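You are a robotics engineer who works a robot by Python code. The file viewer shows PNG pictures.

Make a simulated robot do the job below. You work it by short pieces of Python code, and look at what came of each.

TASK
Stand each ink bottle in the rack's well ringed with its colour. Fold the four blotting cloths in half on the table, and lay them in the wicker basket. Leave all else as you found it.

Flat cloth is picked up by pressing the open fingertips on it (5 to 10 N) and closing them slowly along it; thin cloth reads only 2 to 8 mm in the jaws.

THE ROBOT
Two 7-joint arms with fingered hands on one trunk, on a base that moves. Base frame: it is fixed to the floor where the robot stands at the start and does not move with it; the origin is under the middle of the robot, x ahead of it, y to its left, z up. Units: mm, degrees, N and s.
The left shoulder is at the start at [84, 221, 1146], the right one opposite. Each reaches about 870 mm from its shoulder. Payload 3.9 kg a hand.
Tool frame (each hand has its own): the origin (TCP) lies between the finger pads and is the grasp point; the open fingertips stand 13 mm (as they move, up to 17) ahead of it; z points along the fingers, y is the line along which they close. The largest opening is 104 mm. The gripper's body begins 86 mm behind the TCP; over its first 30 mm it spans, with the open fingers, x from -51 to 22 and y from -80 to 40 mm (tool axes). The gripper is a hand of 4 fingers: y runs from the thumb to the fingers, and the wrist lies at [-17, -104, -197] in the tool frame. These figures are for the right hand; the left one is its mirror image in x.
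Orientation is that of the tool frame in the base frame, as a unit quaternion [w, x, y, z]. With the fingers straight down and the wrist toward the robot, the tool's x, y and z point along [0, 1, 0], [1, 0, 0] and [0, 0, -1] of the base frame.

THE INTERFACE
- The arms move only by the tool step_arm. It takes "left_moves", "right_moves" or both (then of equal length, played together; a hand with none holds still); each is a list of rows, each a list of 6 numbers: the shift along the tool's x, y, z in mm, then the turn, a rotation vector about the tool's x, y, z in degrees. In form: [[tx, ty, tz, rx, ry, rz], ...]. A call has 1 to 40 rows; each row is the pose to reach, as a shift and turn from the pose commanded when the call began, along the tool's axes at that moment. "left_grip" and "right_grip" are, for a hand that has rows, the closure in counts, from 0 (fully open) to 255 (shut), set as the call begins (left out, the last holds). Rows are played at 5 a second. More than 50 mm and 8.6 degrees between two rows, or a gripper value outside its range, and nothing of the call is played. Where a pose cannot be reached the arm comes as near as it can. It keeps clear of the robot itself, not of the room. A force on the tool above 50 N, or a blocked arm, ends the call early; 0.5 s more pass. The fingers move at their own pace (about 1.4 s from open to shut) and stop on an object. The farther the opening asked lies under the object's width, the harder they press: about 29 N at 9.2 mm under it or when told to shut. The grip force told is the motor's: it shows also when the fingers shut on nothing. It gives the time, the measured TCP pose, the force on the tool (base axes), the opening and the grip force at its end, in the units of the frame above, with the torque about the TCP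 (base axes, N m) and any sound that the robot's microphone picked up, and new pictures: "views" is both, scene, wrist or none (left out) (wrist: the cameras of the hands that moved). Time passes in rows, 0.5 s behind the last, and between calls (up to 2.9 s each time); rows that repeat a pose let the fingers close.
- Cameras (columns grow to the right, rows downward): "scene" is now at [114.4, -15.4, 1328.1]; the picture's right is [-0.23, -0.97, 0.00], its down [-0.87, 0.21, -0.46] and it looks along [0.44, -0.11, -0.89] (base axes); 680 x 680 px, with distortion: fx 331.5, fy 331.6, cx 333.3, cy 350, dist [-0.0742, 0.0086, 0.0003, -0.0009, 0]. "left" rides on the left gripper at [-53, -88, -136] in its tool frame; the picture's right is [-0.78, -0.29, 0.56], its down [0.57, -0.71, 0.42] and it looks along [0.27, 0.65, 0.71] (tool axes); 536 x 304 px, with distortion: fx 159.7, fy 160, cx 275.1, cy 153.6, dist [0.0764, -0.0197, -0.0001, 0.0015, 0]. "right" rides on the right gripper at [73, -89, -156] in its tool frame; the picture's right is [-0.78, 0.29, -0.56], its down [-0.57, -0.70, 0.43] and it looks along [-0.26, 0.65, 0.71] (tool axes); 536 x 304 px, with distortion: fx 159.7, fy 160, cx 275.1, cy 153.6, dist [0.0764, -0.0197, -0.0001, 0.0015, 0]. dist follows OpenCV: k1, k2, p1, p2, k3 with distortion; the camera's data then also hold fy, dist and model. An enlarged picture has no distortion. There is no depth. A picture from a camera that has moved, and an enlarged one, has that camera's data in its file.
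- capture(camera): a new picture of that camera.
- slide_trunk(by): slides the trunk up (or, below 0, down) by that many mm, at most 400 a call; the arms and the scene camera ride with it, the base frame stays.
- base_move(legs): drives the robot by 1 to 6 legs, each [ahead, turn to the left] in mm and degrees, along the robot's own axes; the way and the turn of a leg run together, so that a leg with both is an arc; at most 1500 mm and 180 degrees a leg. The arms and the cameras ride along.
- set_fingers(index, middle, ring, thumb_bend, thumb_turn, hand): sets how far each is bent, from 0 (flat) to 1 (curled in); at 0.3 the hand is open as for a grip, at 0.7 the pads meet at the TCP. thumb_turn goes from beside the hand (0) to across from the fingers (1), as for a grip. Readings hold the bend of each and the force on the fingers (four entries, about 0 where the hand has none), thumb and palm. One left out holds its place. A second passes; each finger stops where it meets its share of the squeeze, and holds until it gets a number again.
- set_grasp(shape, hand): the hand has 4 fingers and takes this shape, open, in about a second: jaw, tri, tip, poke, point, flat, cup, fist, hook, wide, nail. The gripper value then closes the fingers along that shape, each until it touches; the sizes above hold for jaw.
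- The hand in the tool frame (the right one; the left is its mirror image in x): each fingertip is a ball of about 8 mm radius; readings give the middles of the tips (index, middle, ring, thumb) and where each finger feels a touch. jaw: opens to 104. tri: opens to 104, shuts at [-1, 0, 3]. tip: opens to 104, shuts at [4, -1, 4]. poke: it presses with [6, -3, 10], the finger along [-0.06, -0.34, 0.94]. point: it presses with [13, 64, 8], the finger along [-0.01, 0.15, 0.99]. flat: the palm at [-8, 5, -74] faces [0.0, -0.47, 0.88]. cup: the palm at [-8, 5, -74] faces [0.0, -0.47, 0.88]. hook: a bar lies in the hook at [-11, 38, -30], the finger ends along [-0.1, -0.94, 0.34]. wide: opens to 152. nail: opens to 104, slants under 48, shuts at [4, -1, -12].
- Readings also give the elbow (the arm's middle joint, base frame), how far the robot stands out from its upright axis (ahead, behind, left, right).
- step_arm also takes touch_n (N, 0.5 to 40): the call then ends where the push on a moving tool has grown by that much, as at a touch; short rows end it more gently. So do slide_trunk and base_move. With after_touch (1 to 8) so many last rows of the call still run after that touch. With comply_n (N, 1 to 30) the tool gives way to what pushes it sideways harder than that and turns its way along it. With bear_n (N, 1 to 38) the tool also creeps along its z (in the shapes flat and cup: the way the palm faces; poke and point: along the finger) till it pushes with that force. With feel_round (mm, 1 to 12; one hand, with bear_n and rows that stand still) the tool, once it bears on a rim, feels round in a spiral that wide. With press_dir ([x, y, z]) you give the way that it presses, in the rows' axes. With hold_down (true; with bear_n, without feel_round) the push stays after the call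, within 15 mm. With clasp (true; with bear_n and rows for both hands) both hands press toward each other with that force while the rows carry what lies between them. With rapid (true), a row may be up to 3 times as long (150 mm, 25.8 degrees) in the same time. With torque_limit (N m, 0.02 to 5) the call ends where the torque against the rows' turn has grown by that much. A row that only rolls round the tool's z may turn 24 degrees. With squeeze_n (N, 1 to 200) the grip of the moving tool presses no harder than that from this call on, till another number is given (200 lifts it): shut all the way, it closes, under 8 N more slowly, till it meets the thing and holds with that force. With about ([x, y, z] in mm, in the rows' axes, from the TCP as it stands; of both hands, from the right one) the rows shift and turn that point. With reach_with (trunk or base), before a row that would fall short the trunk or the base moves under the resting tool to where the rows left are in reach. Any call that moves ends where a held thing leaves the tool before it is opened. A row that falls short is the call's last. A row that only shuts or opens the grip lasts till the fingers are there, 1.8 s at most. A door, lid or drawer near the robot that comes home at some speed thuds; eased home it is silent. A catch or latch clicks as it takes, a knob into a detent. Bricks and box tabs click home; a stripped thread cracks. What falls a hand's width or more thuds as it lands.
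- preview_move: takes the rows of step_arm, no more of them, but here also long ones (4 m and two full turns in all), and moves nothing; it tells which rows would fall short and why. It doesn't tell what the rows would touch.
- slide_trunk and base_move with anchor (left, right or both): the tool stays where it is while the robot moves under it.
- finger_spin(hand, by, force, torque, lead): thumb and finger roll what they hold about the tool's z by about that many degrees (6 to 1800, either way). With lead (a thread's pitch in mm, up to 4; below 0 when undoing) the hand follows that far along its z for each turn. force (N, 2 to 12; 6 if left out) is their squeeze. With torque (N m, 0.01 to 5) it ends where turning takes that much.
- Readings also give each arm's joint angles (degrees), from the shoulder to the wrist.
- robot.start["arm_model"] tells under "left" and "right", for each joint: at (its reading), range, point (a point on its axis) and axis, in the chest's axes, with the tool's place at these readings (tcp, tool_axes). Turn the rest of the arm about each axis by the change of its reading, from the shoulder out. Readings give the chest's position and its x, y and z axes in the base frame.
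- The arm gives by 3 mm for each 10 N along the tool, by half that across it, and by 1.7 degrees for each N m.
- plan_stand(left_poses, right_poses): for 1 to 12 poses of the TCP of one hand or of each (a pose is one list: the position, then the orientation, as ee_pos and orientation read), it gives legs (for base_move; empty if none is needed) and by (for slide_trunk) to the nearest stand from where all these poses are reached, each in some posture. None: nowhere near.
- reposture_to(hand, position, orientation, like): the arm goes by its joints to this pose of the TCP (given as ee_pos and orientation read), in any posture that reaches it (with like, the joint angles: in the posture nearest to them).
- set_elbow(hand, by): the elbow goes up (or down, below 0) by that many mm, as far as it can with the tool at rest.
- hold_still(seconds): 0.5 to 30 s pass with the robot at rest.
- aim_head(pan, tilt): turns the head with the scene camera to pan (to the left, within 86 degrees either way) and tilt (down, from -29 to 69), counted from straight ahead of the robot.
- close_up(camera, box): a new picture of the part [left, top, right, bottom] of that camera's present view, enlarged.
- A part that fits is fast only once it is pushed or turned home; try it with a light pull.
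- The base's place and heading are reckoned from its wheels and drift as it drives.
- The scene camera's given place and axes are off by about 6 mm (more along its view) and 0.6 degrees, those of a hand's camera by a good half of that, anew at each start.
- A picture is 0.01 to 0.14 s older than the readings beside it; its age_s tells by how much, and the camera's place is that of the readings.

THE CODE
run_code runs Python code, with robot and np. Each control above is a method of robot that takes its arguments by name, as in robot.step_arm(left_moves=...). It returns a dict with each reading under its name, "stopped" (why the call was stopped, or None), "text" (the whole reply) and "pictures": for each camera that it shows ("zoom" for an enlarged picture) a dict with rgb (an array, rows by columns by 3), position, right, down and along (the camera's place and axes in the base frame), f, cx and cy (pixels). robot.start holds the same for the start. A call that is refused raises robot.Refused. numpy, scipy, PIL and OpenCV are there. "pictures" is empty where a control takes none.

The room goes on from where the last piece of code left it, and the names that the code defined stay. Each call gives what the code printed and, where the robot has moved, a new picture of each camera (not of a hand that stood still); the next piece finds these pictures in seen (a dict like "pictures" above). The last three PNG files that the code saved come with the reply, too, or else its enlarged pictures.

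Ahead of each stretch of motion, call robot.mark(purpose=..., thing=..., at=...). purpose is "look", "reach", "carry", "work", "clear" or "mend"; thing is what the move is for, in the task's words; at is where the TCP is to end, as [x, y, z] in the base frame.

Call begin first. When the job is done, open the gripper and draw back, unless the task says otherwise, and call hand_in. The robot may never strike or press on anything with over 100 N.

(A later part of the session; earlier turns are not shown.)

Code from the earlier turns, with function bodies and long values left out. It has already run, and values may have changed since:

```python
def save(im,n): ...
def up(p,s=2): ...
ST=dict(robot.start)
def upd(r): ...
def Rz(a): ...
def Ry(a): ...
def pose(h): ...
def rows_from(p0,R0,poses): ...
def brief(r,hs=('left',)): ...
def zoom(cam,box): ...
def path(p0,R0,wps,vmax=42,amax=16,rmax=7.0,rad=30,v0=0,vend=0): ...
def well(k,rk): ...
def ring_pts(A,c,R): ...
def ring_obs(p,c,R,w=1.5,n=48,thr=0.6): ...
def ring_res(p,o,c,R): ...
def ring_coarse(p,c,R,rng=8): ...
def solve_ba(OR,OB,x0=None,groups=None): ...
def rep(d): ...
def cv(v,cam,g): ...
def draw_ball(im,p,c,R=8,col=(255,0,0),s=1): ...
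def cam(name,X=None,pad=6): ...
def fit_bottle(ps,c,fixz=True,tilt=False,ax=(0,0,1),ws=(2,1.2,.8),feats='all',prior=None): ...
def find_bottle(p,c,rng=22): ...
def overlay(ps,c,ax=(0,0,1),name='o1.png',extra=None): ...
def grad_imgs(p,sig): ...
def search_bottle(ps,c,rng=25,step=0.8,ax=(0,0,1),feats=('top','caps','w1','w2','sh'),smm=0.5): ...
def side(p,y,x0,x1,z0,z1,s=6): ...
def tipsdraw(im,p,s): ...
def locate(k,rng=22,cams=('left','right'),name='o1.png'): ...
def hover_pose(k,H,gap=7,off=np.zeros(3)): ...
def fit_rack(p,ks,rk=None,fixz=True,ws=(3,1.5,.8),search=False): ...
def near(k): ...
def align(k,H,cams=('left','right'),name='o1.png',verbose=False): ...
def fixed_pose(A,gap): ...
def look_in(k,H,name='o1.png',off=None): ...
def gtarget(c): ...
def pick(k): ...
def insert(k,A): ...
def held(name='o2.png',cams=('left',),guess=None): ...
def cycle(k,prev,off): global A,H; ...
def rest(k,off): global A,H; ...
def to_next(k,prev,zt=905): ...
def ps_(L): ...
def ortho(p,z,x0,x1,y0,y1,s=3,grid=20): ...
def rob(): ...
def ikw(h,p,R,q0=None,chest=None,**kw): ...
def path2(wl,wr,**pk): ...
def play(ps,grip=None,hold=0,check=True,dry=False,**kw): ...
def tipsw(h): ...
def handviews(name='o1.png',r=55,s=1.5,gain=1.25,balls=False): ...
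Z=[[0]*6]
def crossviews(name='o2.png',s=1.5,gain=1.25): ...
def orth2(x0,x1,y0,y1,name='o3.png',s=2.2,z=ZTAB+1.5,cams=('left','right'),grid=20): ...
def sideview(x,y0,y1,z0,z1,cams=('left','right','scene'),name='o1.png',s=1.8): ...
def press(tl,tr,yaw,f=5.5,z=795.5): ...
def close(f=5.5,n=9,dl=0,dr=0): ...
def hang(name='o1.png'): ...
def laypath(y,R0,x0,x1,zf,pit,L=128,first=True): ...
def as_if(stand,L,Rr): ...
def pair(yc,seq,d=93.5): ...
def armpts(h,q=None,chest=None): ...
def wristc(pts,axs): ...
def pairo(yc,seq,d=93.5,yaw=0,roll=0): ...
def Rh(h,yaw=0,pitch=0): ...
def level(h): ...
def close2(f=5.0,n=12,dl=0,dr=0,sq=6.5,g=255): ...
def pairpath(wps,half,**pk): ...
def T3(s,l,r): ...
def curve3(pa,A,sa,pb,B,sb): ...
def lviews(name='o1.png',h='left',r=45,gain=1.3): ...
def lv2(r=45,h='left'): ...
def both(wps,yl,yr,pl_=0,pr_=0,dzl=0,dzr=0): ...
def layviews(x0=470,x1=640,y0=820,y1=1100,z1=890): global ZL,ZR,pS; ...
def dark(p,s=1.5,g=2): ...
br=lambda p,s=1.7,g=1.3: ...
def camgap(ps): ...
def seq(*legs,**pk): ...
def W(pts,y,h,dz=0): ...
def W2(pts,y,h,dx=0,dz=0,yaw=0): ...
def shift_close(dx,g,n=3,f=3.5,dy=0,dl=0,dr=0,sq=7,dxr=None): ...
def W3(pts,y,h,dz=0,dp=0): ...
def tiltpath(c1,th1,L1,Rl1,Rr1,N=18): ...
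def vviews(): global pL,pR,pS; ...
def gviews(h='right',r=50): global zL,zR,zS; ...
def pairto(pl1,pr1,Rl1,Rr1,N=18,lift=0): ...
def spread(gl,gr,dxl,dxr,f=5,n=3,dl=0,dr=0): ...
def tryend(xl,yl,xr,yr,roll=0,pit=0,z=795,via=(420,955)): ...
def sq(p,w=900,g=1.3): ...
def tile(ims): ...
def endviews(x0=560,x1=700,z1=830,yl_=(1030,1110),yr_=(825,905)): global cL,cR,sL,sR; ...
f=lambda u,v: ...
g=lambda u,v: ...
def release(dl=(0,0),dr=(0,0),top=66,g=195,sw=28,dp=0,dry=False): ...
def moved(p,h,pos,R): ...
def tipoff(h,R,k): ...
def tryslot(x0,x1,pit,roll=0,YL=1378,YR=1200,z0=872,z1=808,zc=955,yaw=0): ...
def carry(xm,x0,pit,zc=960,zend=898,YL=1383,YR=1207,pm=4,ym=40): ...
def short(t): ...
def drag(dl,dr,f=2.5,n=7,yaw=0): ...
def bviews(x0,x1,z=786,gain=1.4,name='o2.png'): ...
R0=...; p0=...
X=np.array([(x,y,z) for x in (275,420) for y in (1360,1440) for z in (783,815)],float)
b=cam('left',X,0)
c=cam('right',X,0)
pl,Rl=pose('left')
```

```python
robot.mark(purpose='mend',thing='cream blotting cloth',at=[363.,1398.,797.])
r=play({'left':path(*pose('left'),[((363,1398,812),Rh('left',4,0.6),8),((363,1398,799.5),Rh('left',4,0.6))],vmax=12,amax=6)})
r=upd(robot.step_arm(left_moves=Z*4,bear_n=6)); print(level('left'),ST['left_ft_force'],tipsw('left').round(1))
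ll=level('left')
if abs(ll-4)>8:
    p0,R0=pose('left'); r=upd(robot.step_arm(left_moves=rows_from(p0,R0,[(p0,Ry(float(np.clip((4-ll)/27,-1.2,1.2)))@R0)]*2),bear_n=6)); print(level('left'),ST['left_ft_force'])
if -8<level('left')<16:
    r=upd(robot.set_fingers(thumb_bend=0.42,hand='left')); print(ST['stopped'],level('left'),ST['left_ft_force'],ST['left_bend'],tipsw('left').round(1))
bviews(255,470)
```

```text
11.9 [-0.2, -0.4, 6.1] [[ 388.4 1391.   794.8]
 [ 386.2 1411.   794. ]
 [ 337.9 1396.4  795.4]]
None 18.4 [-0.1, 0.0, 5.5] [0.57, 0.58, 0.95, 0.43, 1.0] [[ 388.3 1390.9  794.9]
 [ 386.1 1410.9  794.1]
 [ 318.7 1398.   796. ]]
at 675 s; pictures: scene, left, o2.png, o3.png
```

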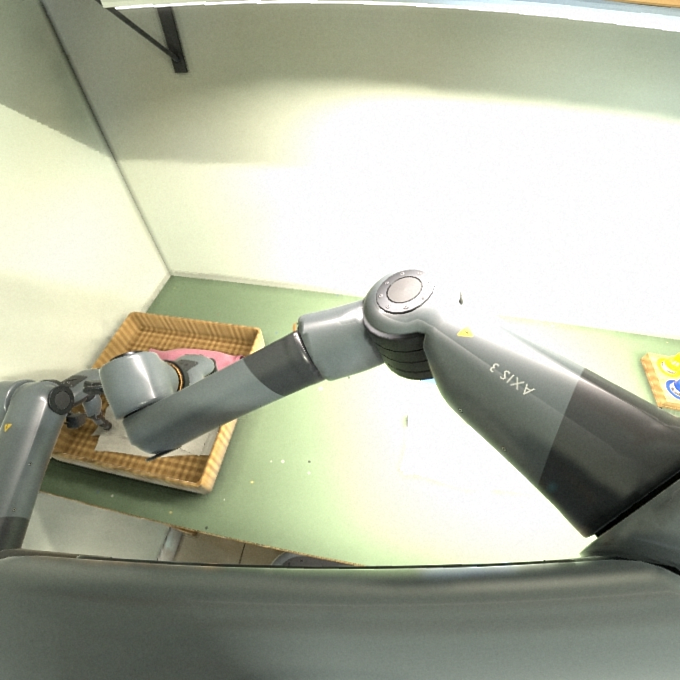

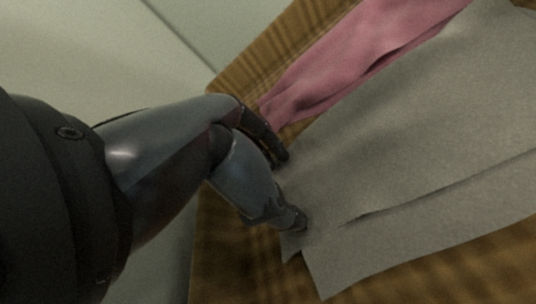

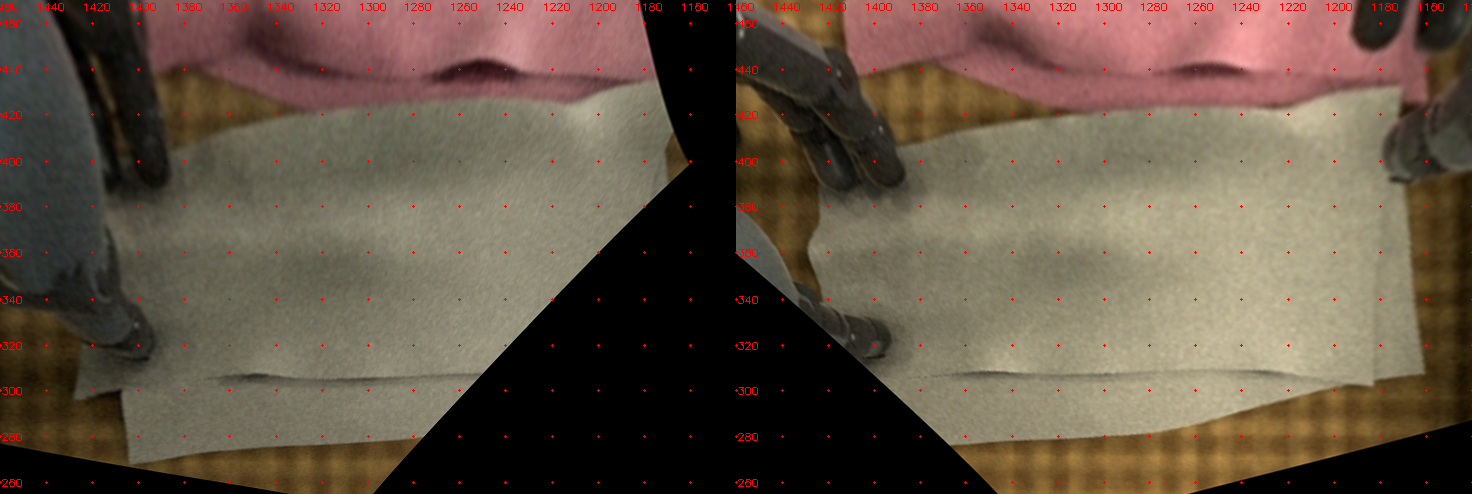

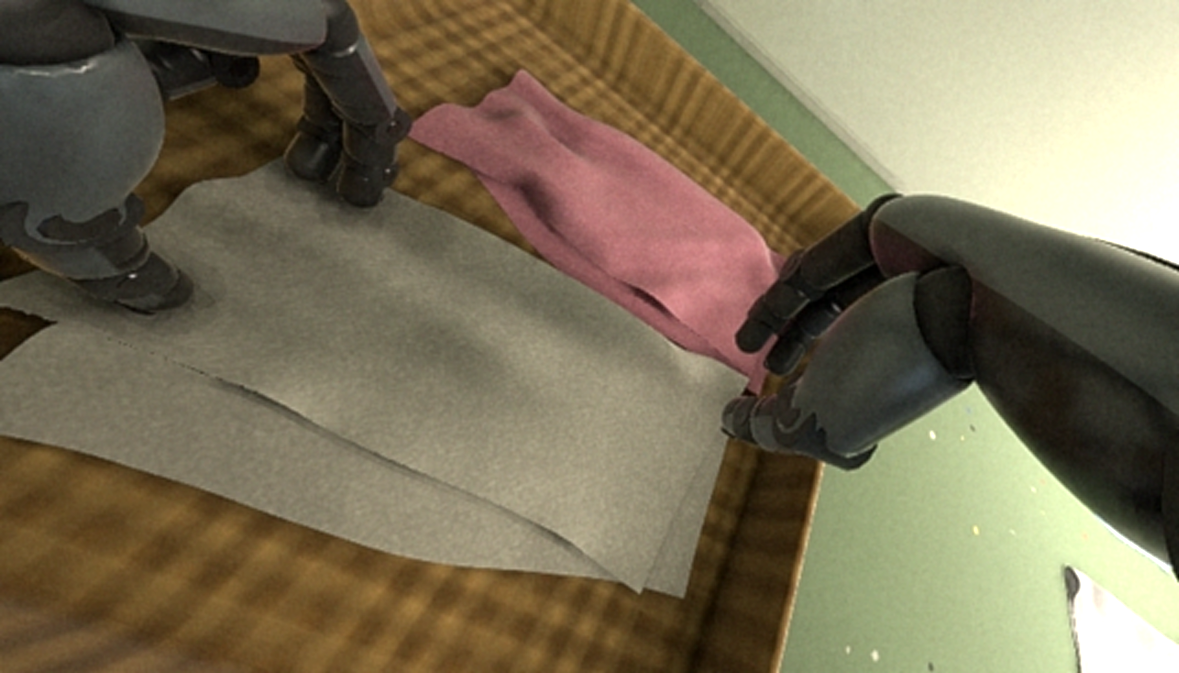

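```python
p0,R0=pose('left')
r=upd(robot.step_arm(left_moves=rows_from(p0,R0,[(p0,Ry(2)@R0)]*3),bear_n=10)); print(level('left'),ST['left_ft_force'])
drag((-14,-7),None,f=10,n=6)
bviews(245,460)
```

```text
20.0 [0.0, -0.6, 2.0]
None [3.1, 1.1, 10.1] [0.5, -0.6, -0.1] [[380.0, 1385.0, 794.0], [378.0, 1405.0, 794.0], [309.0, 1393.0, 797.0]] [[410.0, 1207.0, 852.0], [410.0, 1189.0, 852.0], [371.0, 1200.0, 856.0]]
at 677 s; pictures: scene, left, o2.png, o3.png
```

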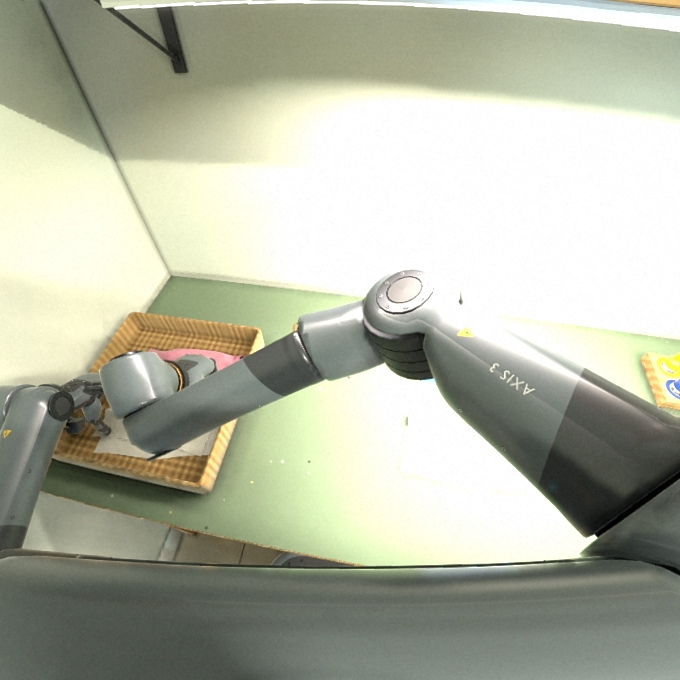

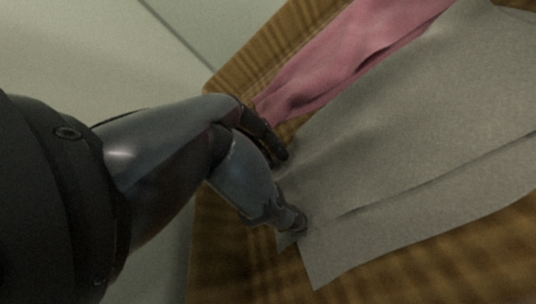

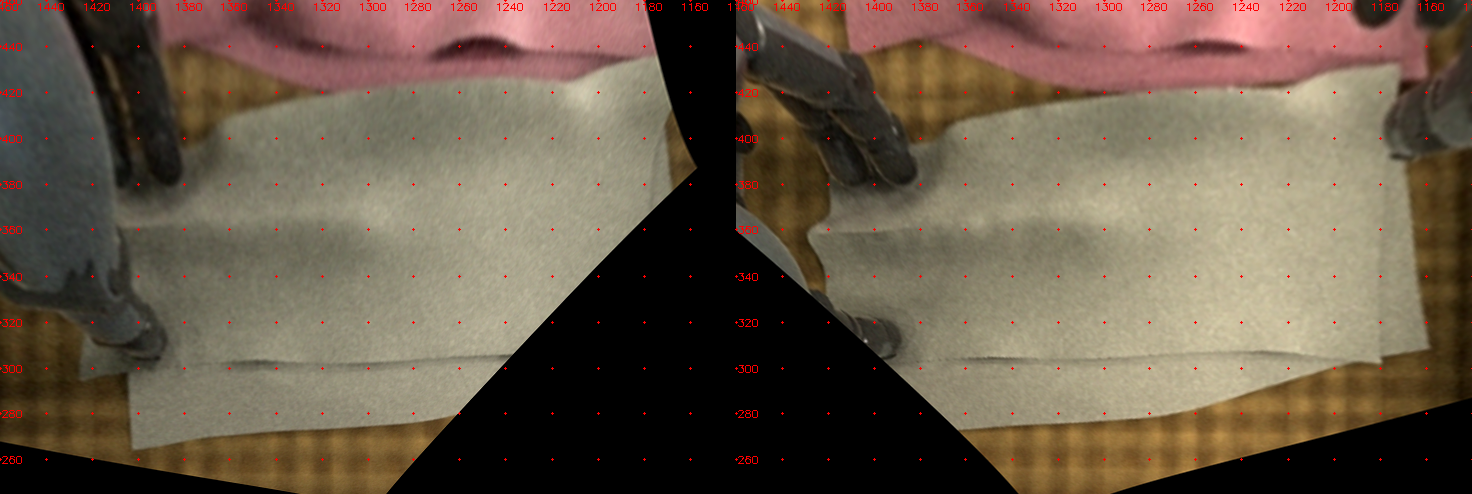

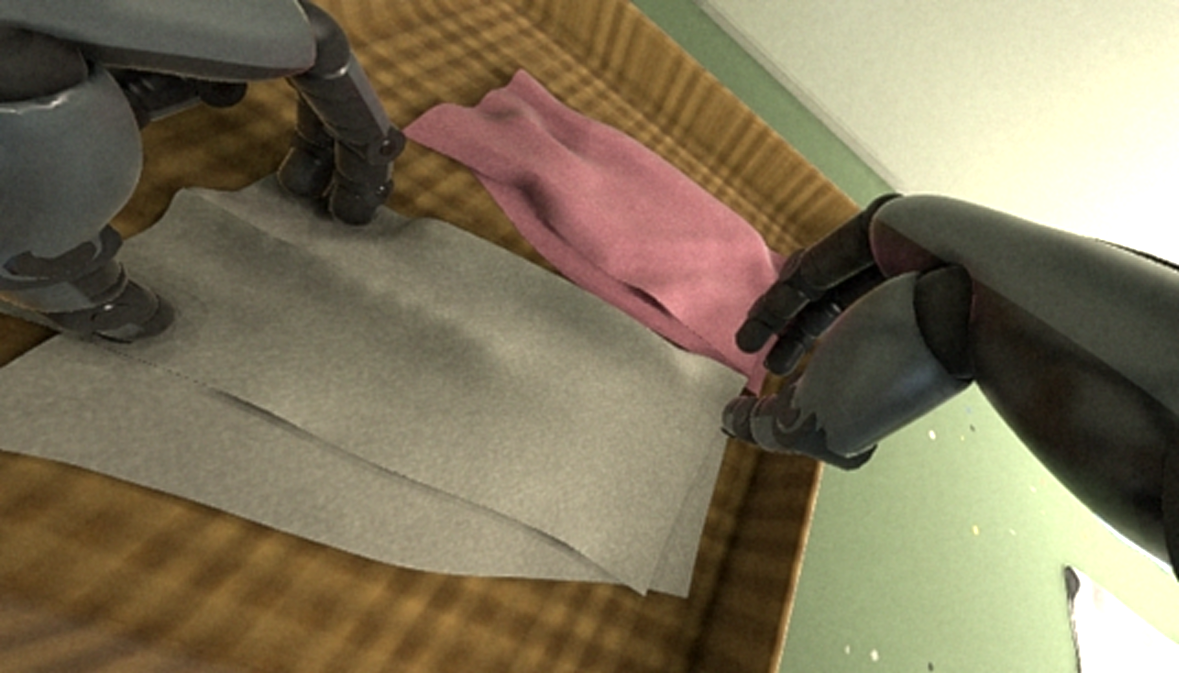

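```python
robot.mark(purpose='mend',thing='cream blotting cloth',at=[312.,1394.,797.])
drag((18,5),None,f=5,n=5)
pl,Rl=pose('left')
r=play({'left':path(pl,Rl,[(pl+[0,0,26],Rl,14),((308,1396,826),Rh('left',7,0))],vmax=18,amax=7)},grip=182); print(ST['stopped'],tipsw('left').round(1))
bviews(245,460)
```

```text
stopped in row 4 (left hand): the held thing left the tool; the commanded pose is now the measured one [0.2, 0.0, 2.0] [0.4, -0.7, -0.3] [[385.0, 1387.0, 795.0], [383.0, 1407.0, 794.0], [314.0, 1395.0, 798.0]] [[410.0, 1208.0, 852.0], [410.0, 1190.0, 852.0], [371.0, 1200.0, 856.0]]
None [[ 331.  1388.9  821. ]
 [ 329.  1409.   820.7]
 [ 284.4 1392.8  822.1]]
at 680 s; pictures: scene, left, o2.png, o3.png
```

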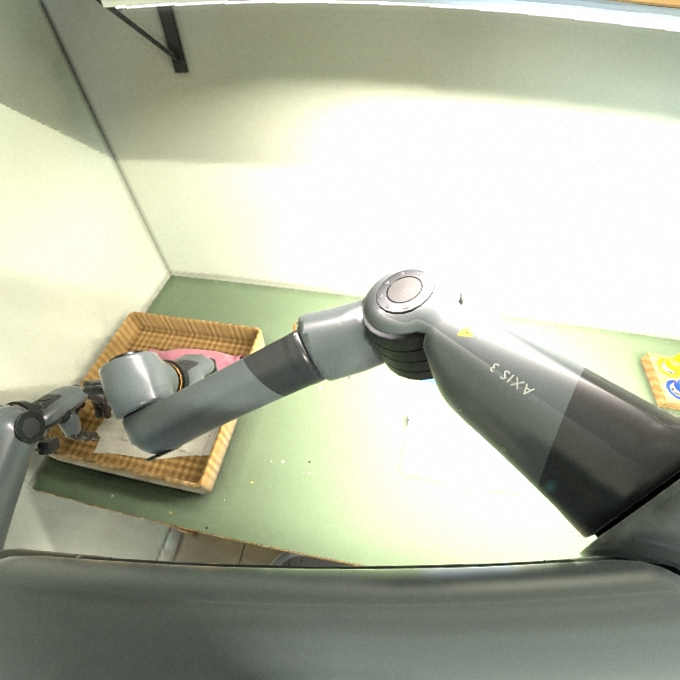

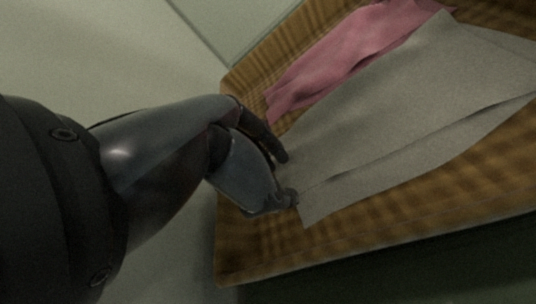

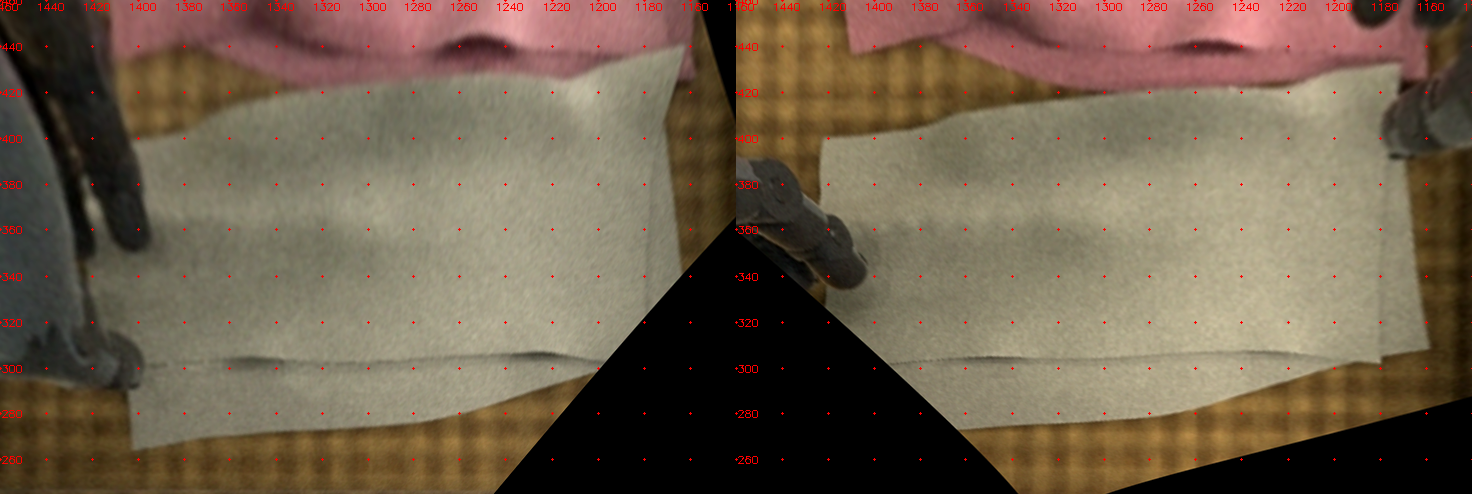

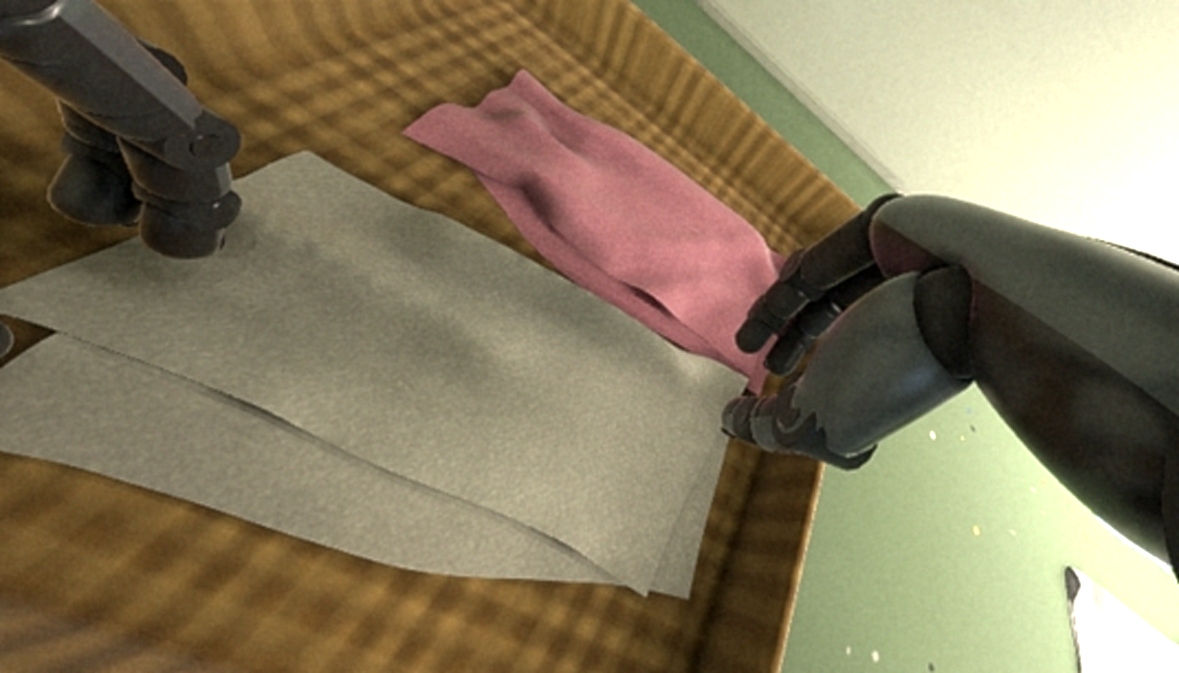

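```python
r=play({'left':path(*pose('left'),[((294,1391,812),Rh('left',8,0),8),((293.5,1391,799.5),Rh('left',8,0))],vmax=12,amax=6)})
r=upd(robot.step_arm(left_moves=Z*4,bear_n=6)); print(ST['stopped'],level('left'),ST['left_ft_force'],tipsw('left').round(1))
ll=level('left')
if abs(ll+8)>8:
    p0,R0=pose('left'); r=upd(robot.step_arm(left_moves=rows_from(p0,R0,[(p0,Ry(float(np.clip((-8-ll)/27,-1.2,1.2)))@R0)]*2),bear_n=6)); print(level('left'),ST['left_ft_force'])
p0,R0=pose('left'); u=Rz(8)@np.array([1,0,0.])
r=upd(robot.step_arm(left_moves=rows_from(p0,R0,[(p0+u*d,R0) for d in (3,7,11,14,15,15,15)]),bear_n=6,left_grip=255,squeeze_n=7))
print(ST['stopped'],level('left'),ST['left_ft_force'],ST['left_grip_width'],tipsw('left').round(1))
bviews(245,460)
```

```text
None 15.6 [-0.5, -0.1, 6.8] [[ 316.9 1384.9  794.2]
 [ 314.9 1405.1  794.5]
 [ 271.  1388.8  795.1]]
-15.5 [-0.6, -0.2, 7.3]
None 0.9 [1.1, -0.7, 7.2] 0.0 [[ 315.5 1386.8  794.6]
 [ 312.1 1405.   794.6]
 [ 299.9 1392.2  795.4]]
at 686 s; pictures: scene, left, o2.png, o3.png
```

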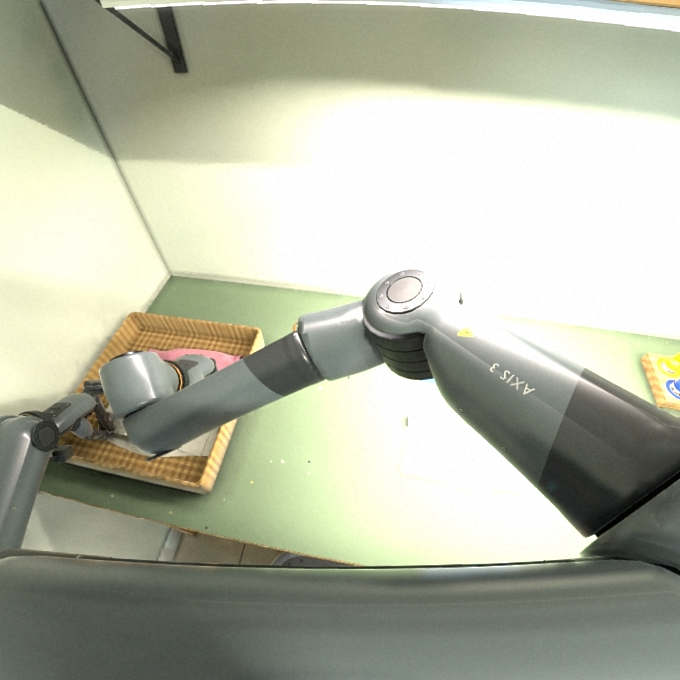

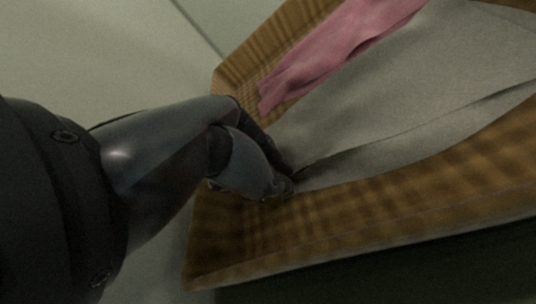

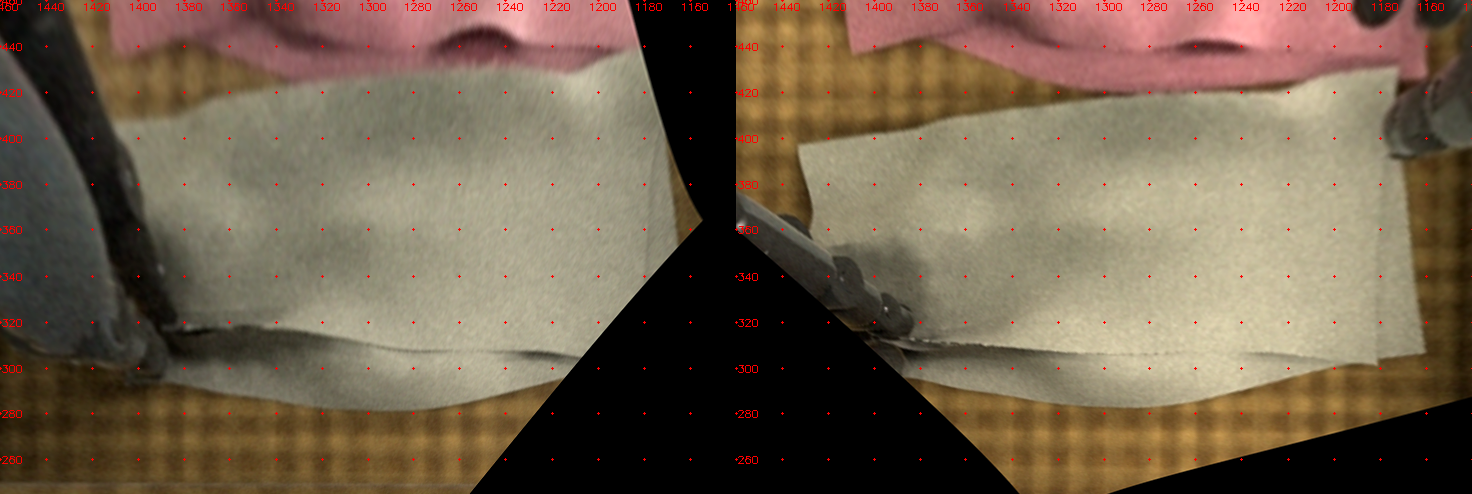

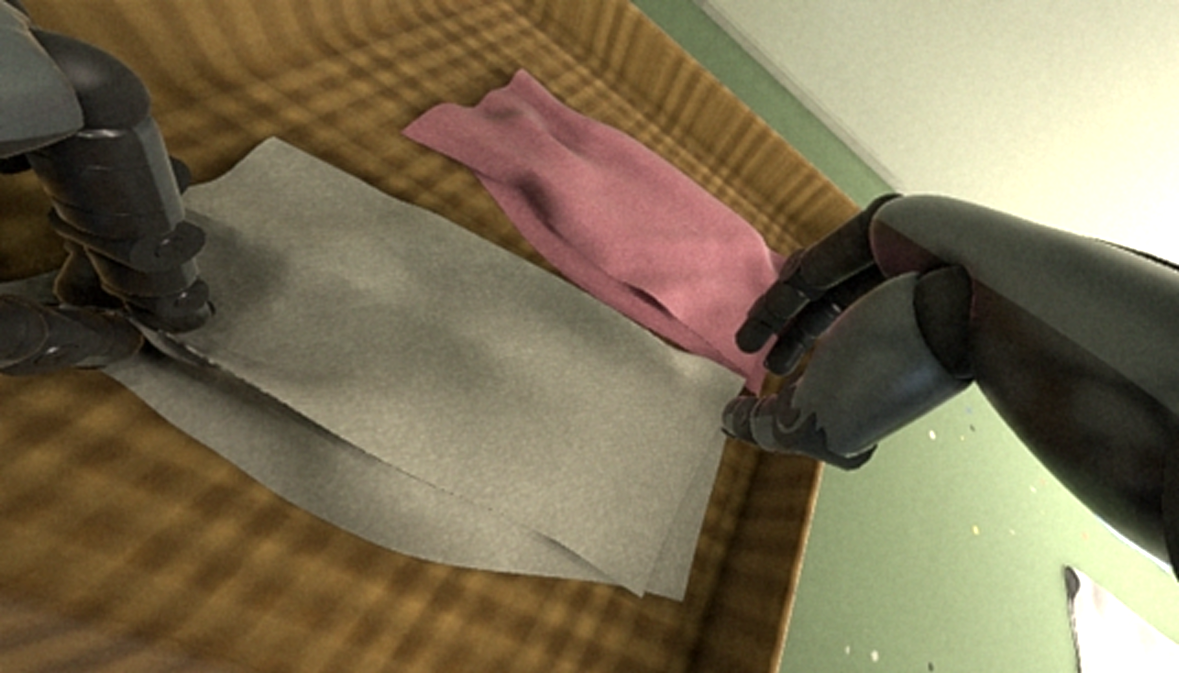

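```python
r=upd(robot.step_arm(left_moves=Z*2,left_grip=255,squeeze_n=20)); print(ST['left_grip_width'],ST['left_fingertips'])
robot.mark(purpose='clear',thing='cream blotting cloth',at=[385.,1375.,880.])
pl,Rl=pose('left')
r=upd(robot.step_arm(left_moves=rows_from(pl,Rl,[(pl+[0,0,5],Rl)]))); 
pl,Rl=pose('left')
ps={'left':[(pl+[0,0,1],Rl)]+path(pl+[0,0,1],Rl,[(pl+[2,0,40],Rl,25),((380,1378,868),Rh('left',0,2))],vmax=20,amax=5)}
r=play(ps,grip=200); print(ST['stopped'],ST['left_ee_pos'])
bviews(245,460)
```

```text
0.0 [[-6.9, 3.1, 5.3], [10.8, 1.6, 4.2], [30.2, -6.2, -62.9], [1.2, -10.3, 3.8]]
None [380.7, 1377.1, 868.1]
at 690 s; pictures: scene, left, o2.png, o3.png
```

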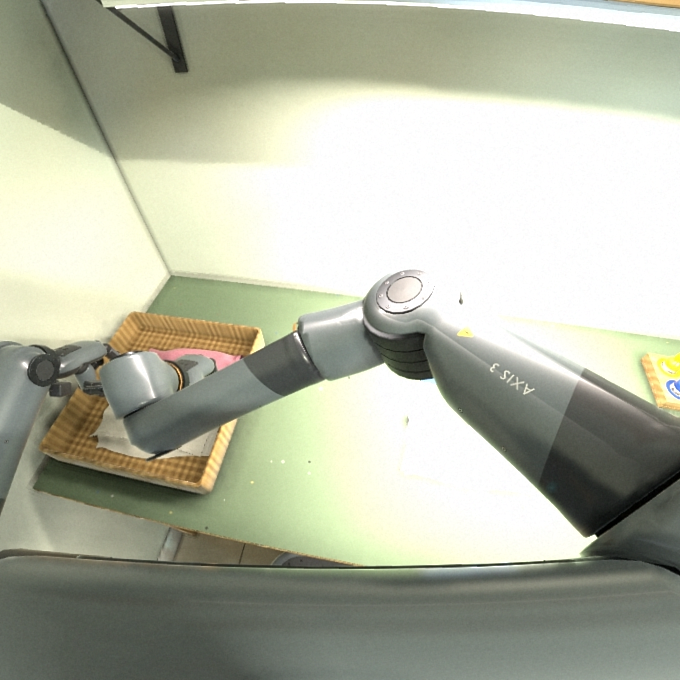

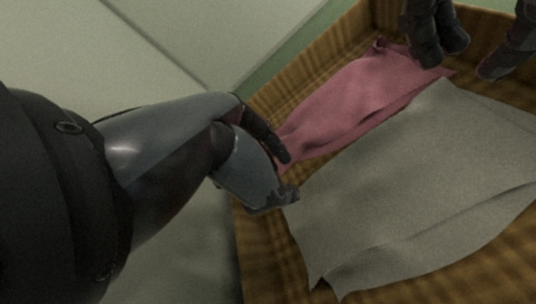

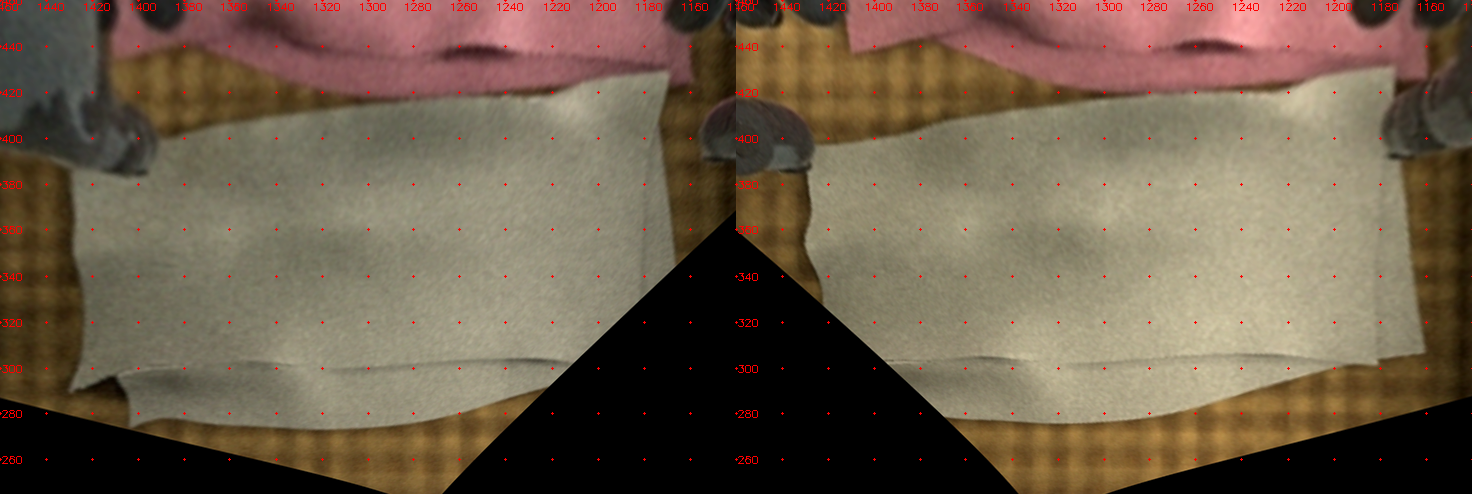

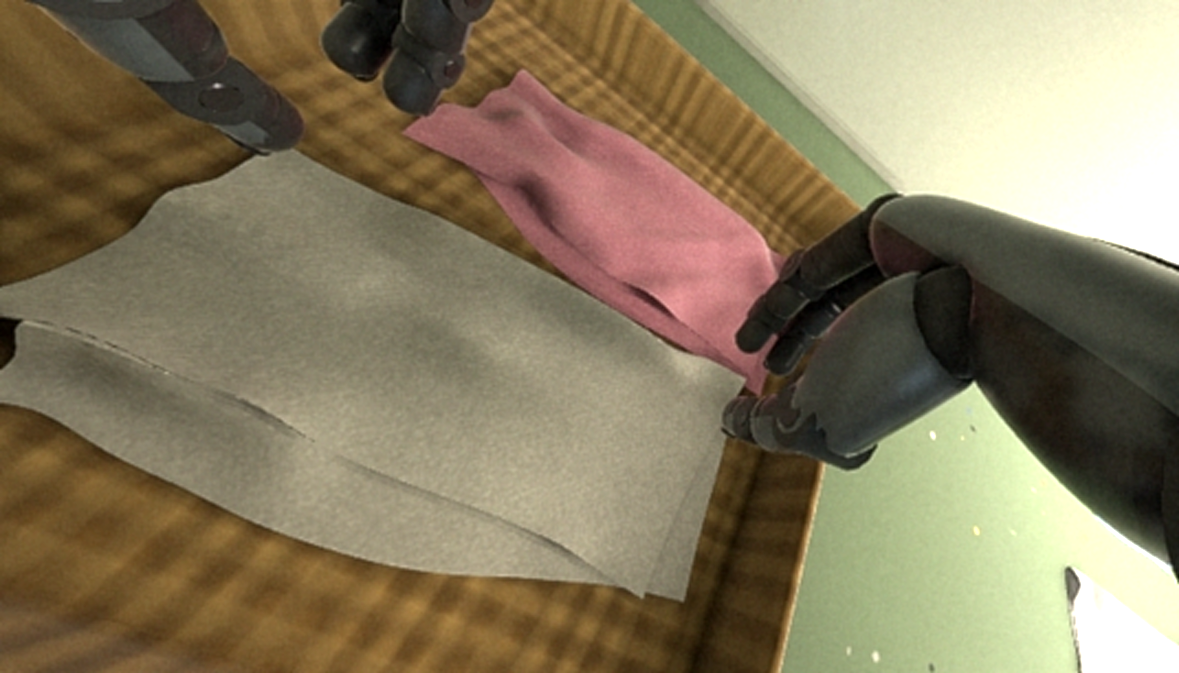

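```python
print(ST['clock'],pose('left')[0],pose('right')[0])
wl=[((440,1290,890),Rh('left',0,2),60),((455,800,885),Rh('left',0,0),40),((450,762,838),Rh('left',0,0))]
wr=[((440,1111,890),Rh('right',0,2),60),((455,621,885),Rh('right',0,0),40),((450,583,838),Rh('right',0,0))]
ps=path2(wl,wr,vmax=42,amax=10); print(len(ps['left']),camgap(ps)); print(short(play(ps,dry=True)))
wl2=[((430,762,793),Rh('left',0,0))]; wr2=[((430,583,793),Rh('right',0,0))]
print(short(play(seq((wl,wr),(wl2,wr2),vmax=46,amax=14),dry=True)))
```

```text
689.7 [ 380.7 1377.1  868.1] [ 391.8 1199.8  857.5]
20 62
ok
ok
at 690 s; pictures: scene
```

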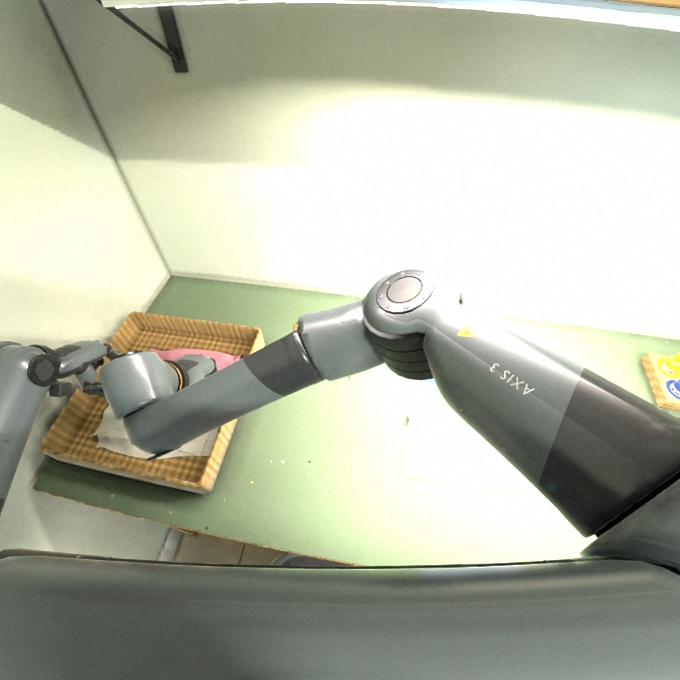

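```python
robot.mark(purpose='reach',thing='grey blotting cloth',at=[450.,762.,838.])
print([p[0].round().tolist() for p in ps['right']][:6])
r=play(ps,grip=165,squeeze_n=20); brief(r,('left','right')); print(ST['left_elbow'],ST['right_elbow'])
orth2(310,510,520,820,'o3.png',s=2.4)
zl=zoom('left',[240,20,535,290]); zr=zoom('right',[0,20,310,300])
save(up(zl,2.2),'o1.png'); save(up(zr,2.2),'o2.png')
```

```text
[[394.0, 1195.0, 859.0], [401.0, 1183.0, 864.0], [412.0, 1162.0, 871.0], [426.0, 1132.0, 880.0], [437.0, 1094.0, 887.0], [442.0, 1053.0, 889.0]]
t=694.3 stopped=None
 left: pos [446.6, 760.8, 839.4] q [0.006, 0.708, 0.706, -0.009] F [-0.1, -0.1, 0.3] M [0.03, 0.0, 0.01] w 37.4 gf 0.1
   tips [[-8.3, 26.1, 4.1], [12.5, 26.1, 4.0], [29.8, -7.1, -54.3], [0.2, -27.4, 1.8]] ff [0.0, 0.0, 0.0, 0.0, 0.1, 0.0] j [26.6, -1.4, -72.0, 93.5, -10.1, -87.7, 71.4]
 right: pos [450.6, 582.4, 837.6] q [-0.012, 0.707, 0.707, 0.007] F [0.4, -0.7, 0.0] M [0.08, 0.05, 0.05] w 36.7 gf 0.1
   tips [[9.3, 25.9, 3.5], [-10.8, 26.0, 4.1], [-29.9, -7.1, -54.1], [0.2, -27.0, 3.1]] ff [0.1, 0.0, 0.0, 0.0, 0.1, 0.1] j [63.8, 108.7, -126.3, 130.9, -17.6, -31.4, 121.8]
  left joints allow a turn about the tool's z of: [170.0, -10.0]
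  right joints allow a turn about the tool's z of: [50.0, -20.0]
[187.9, 1085.1, 967.1] [194.2, 395.9, 1297.0]
at 694 s; pictures: scene, right, left, o3.png, o1.png, o2.png
```

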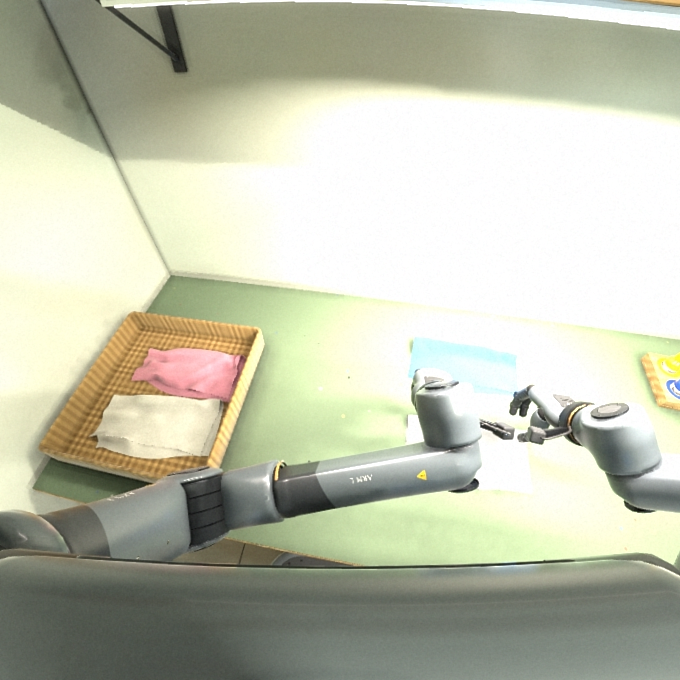

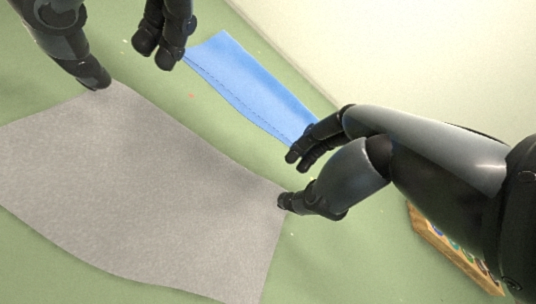

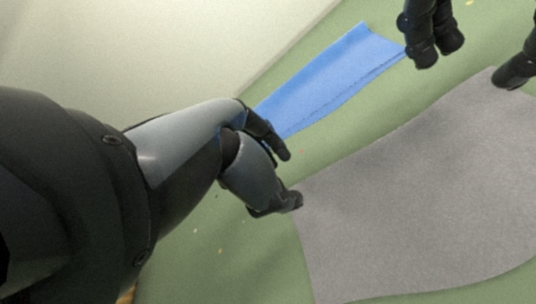

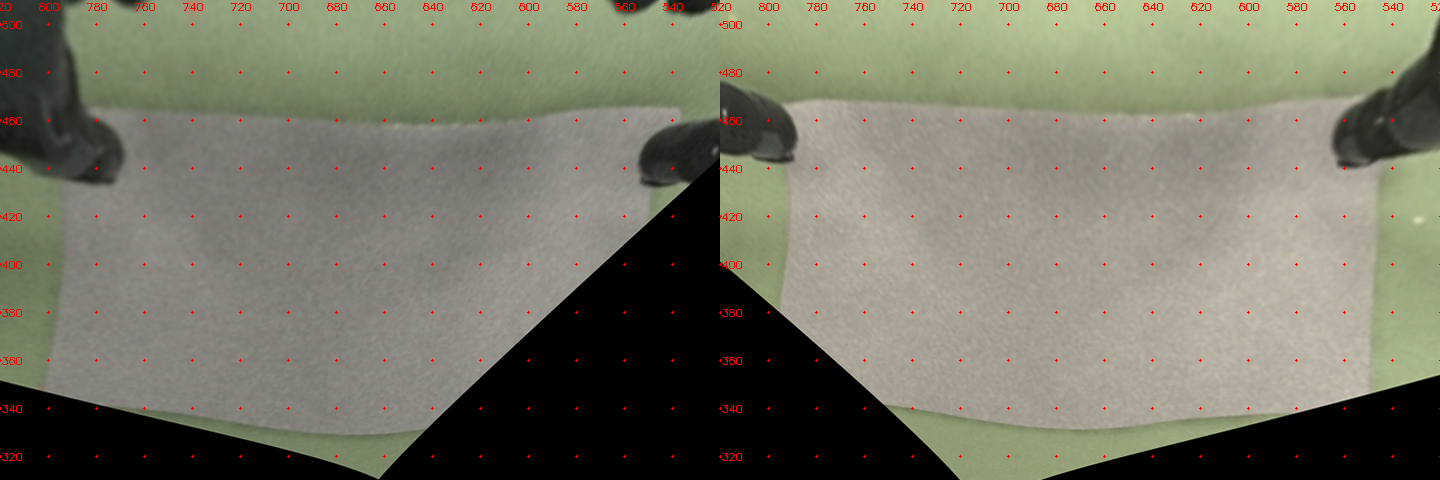

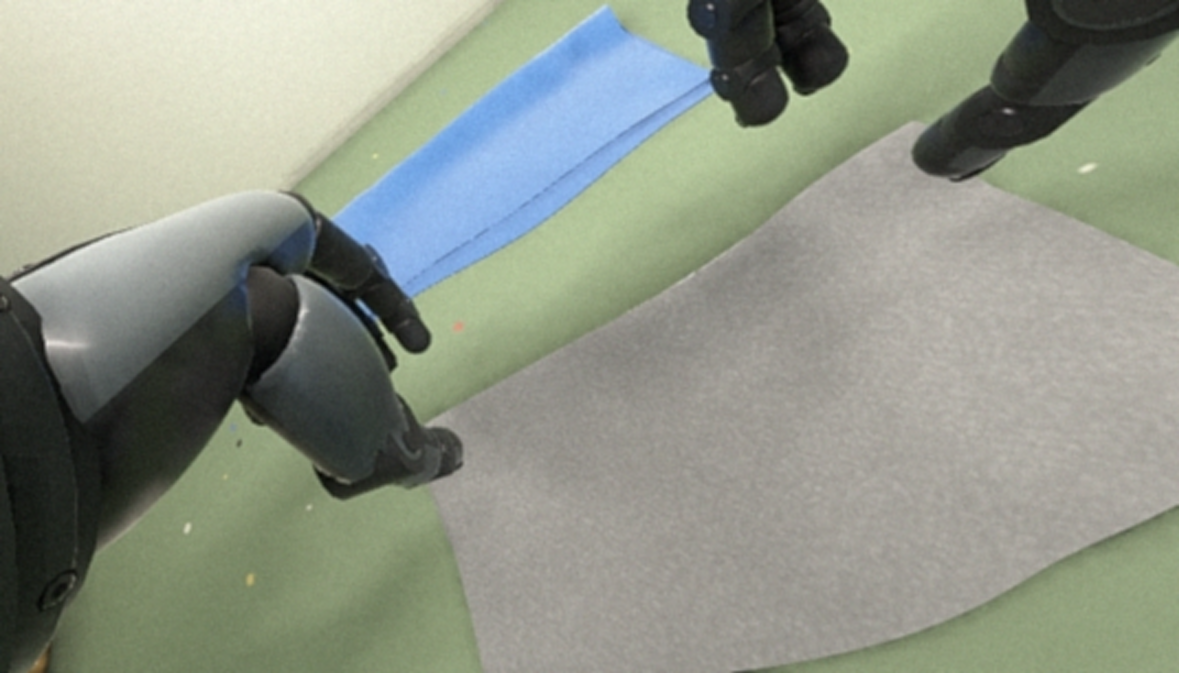

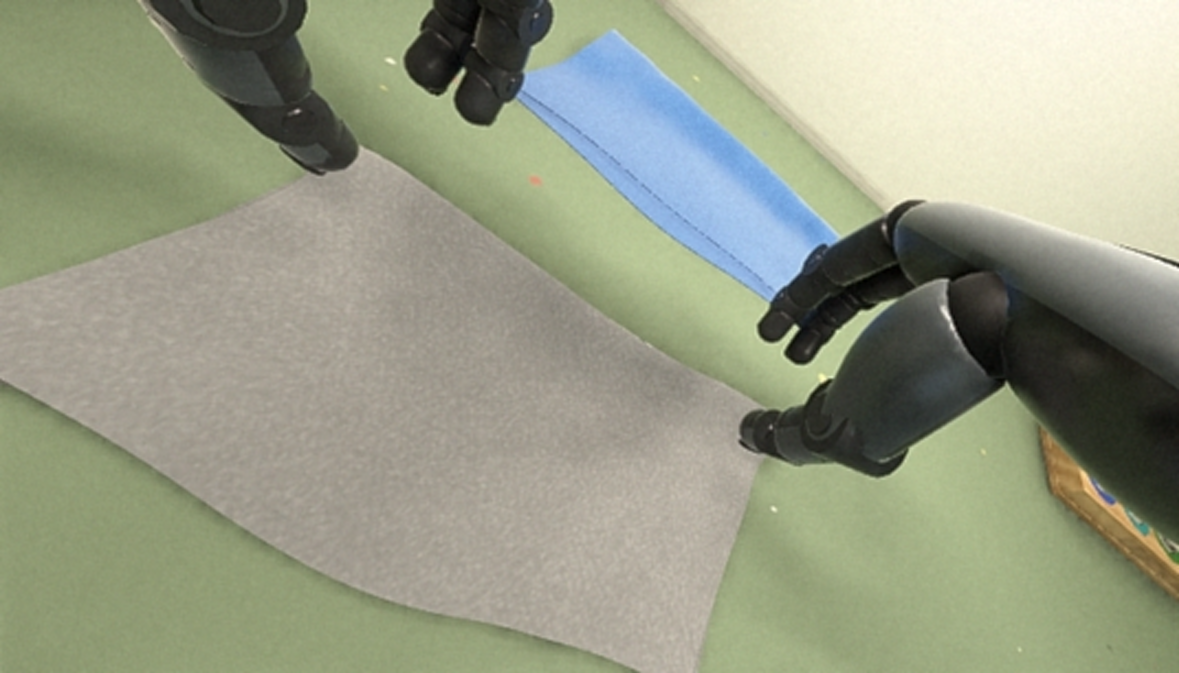

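```python
robot.mark(purpose='reach',thing='grey blotting cloth',at=[450.,760.,791.])
ps=path2([((450,760,794.5),Rh('left',0,0.3))],[((450,582,795),Rh('right',0,0.5))],vmax=16,amax=7)
r=play(ps)
r=upd(robot.step_arm(left_moves=Z*4,right_moves=Z*4,bear_n=7))
print(ST['stopped'],level('left'),level('right'),ST['left_ft_force'],ST['right_ft_force'],ST['left_moment'],ST['right_moment']); print(tipsw('left').round(1)); print(tipsw('right').round(1)); print(ST['left_elbow'],ST['right_elbow'])
crossviews('o2.png',gain=1.0); orth2(310,510,520,820,'o3.png',s=2.4)
```

```text
None -18.1 -10.5 [0.6, 0.8, 8.7] [0.7, -1.4, 9.4] [0.08, 0.15, -0.01] [0.0, 0.09, 0.02]
[[475.5 751.1 787.8]
 [475.6 771.9 787.4]
 [422.4 761.  788.8]]
[[475.6 591.9 789.5]
 [476.  571.6 789.5]
 [422.7 582.9 790.1]]
[181.7, 1083.9, 964.0] [229.1, 400.0, 1271.1]
at 697 s; pictures: scene, right, left, o2.png, o3.png
```

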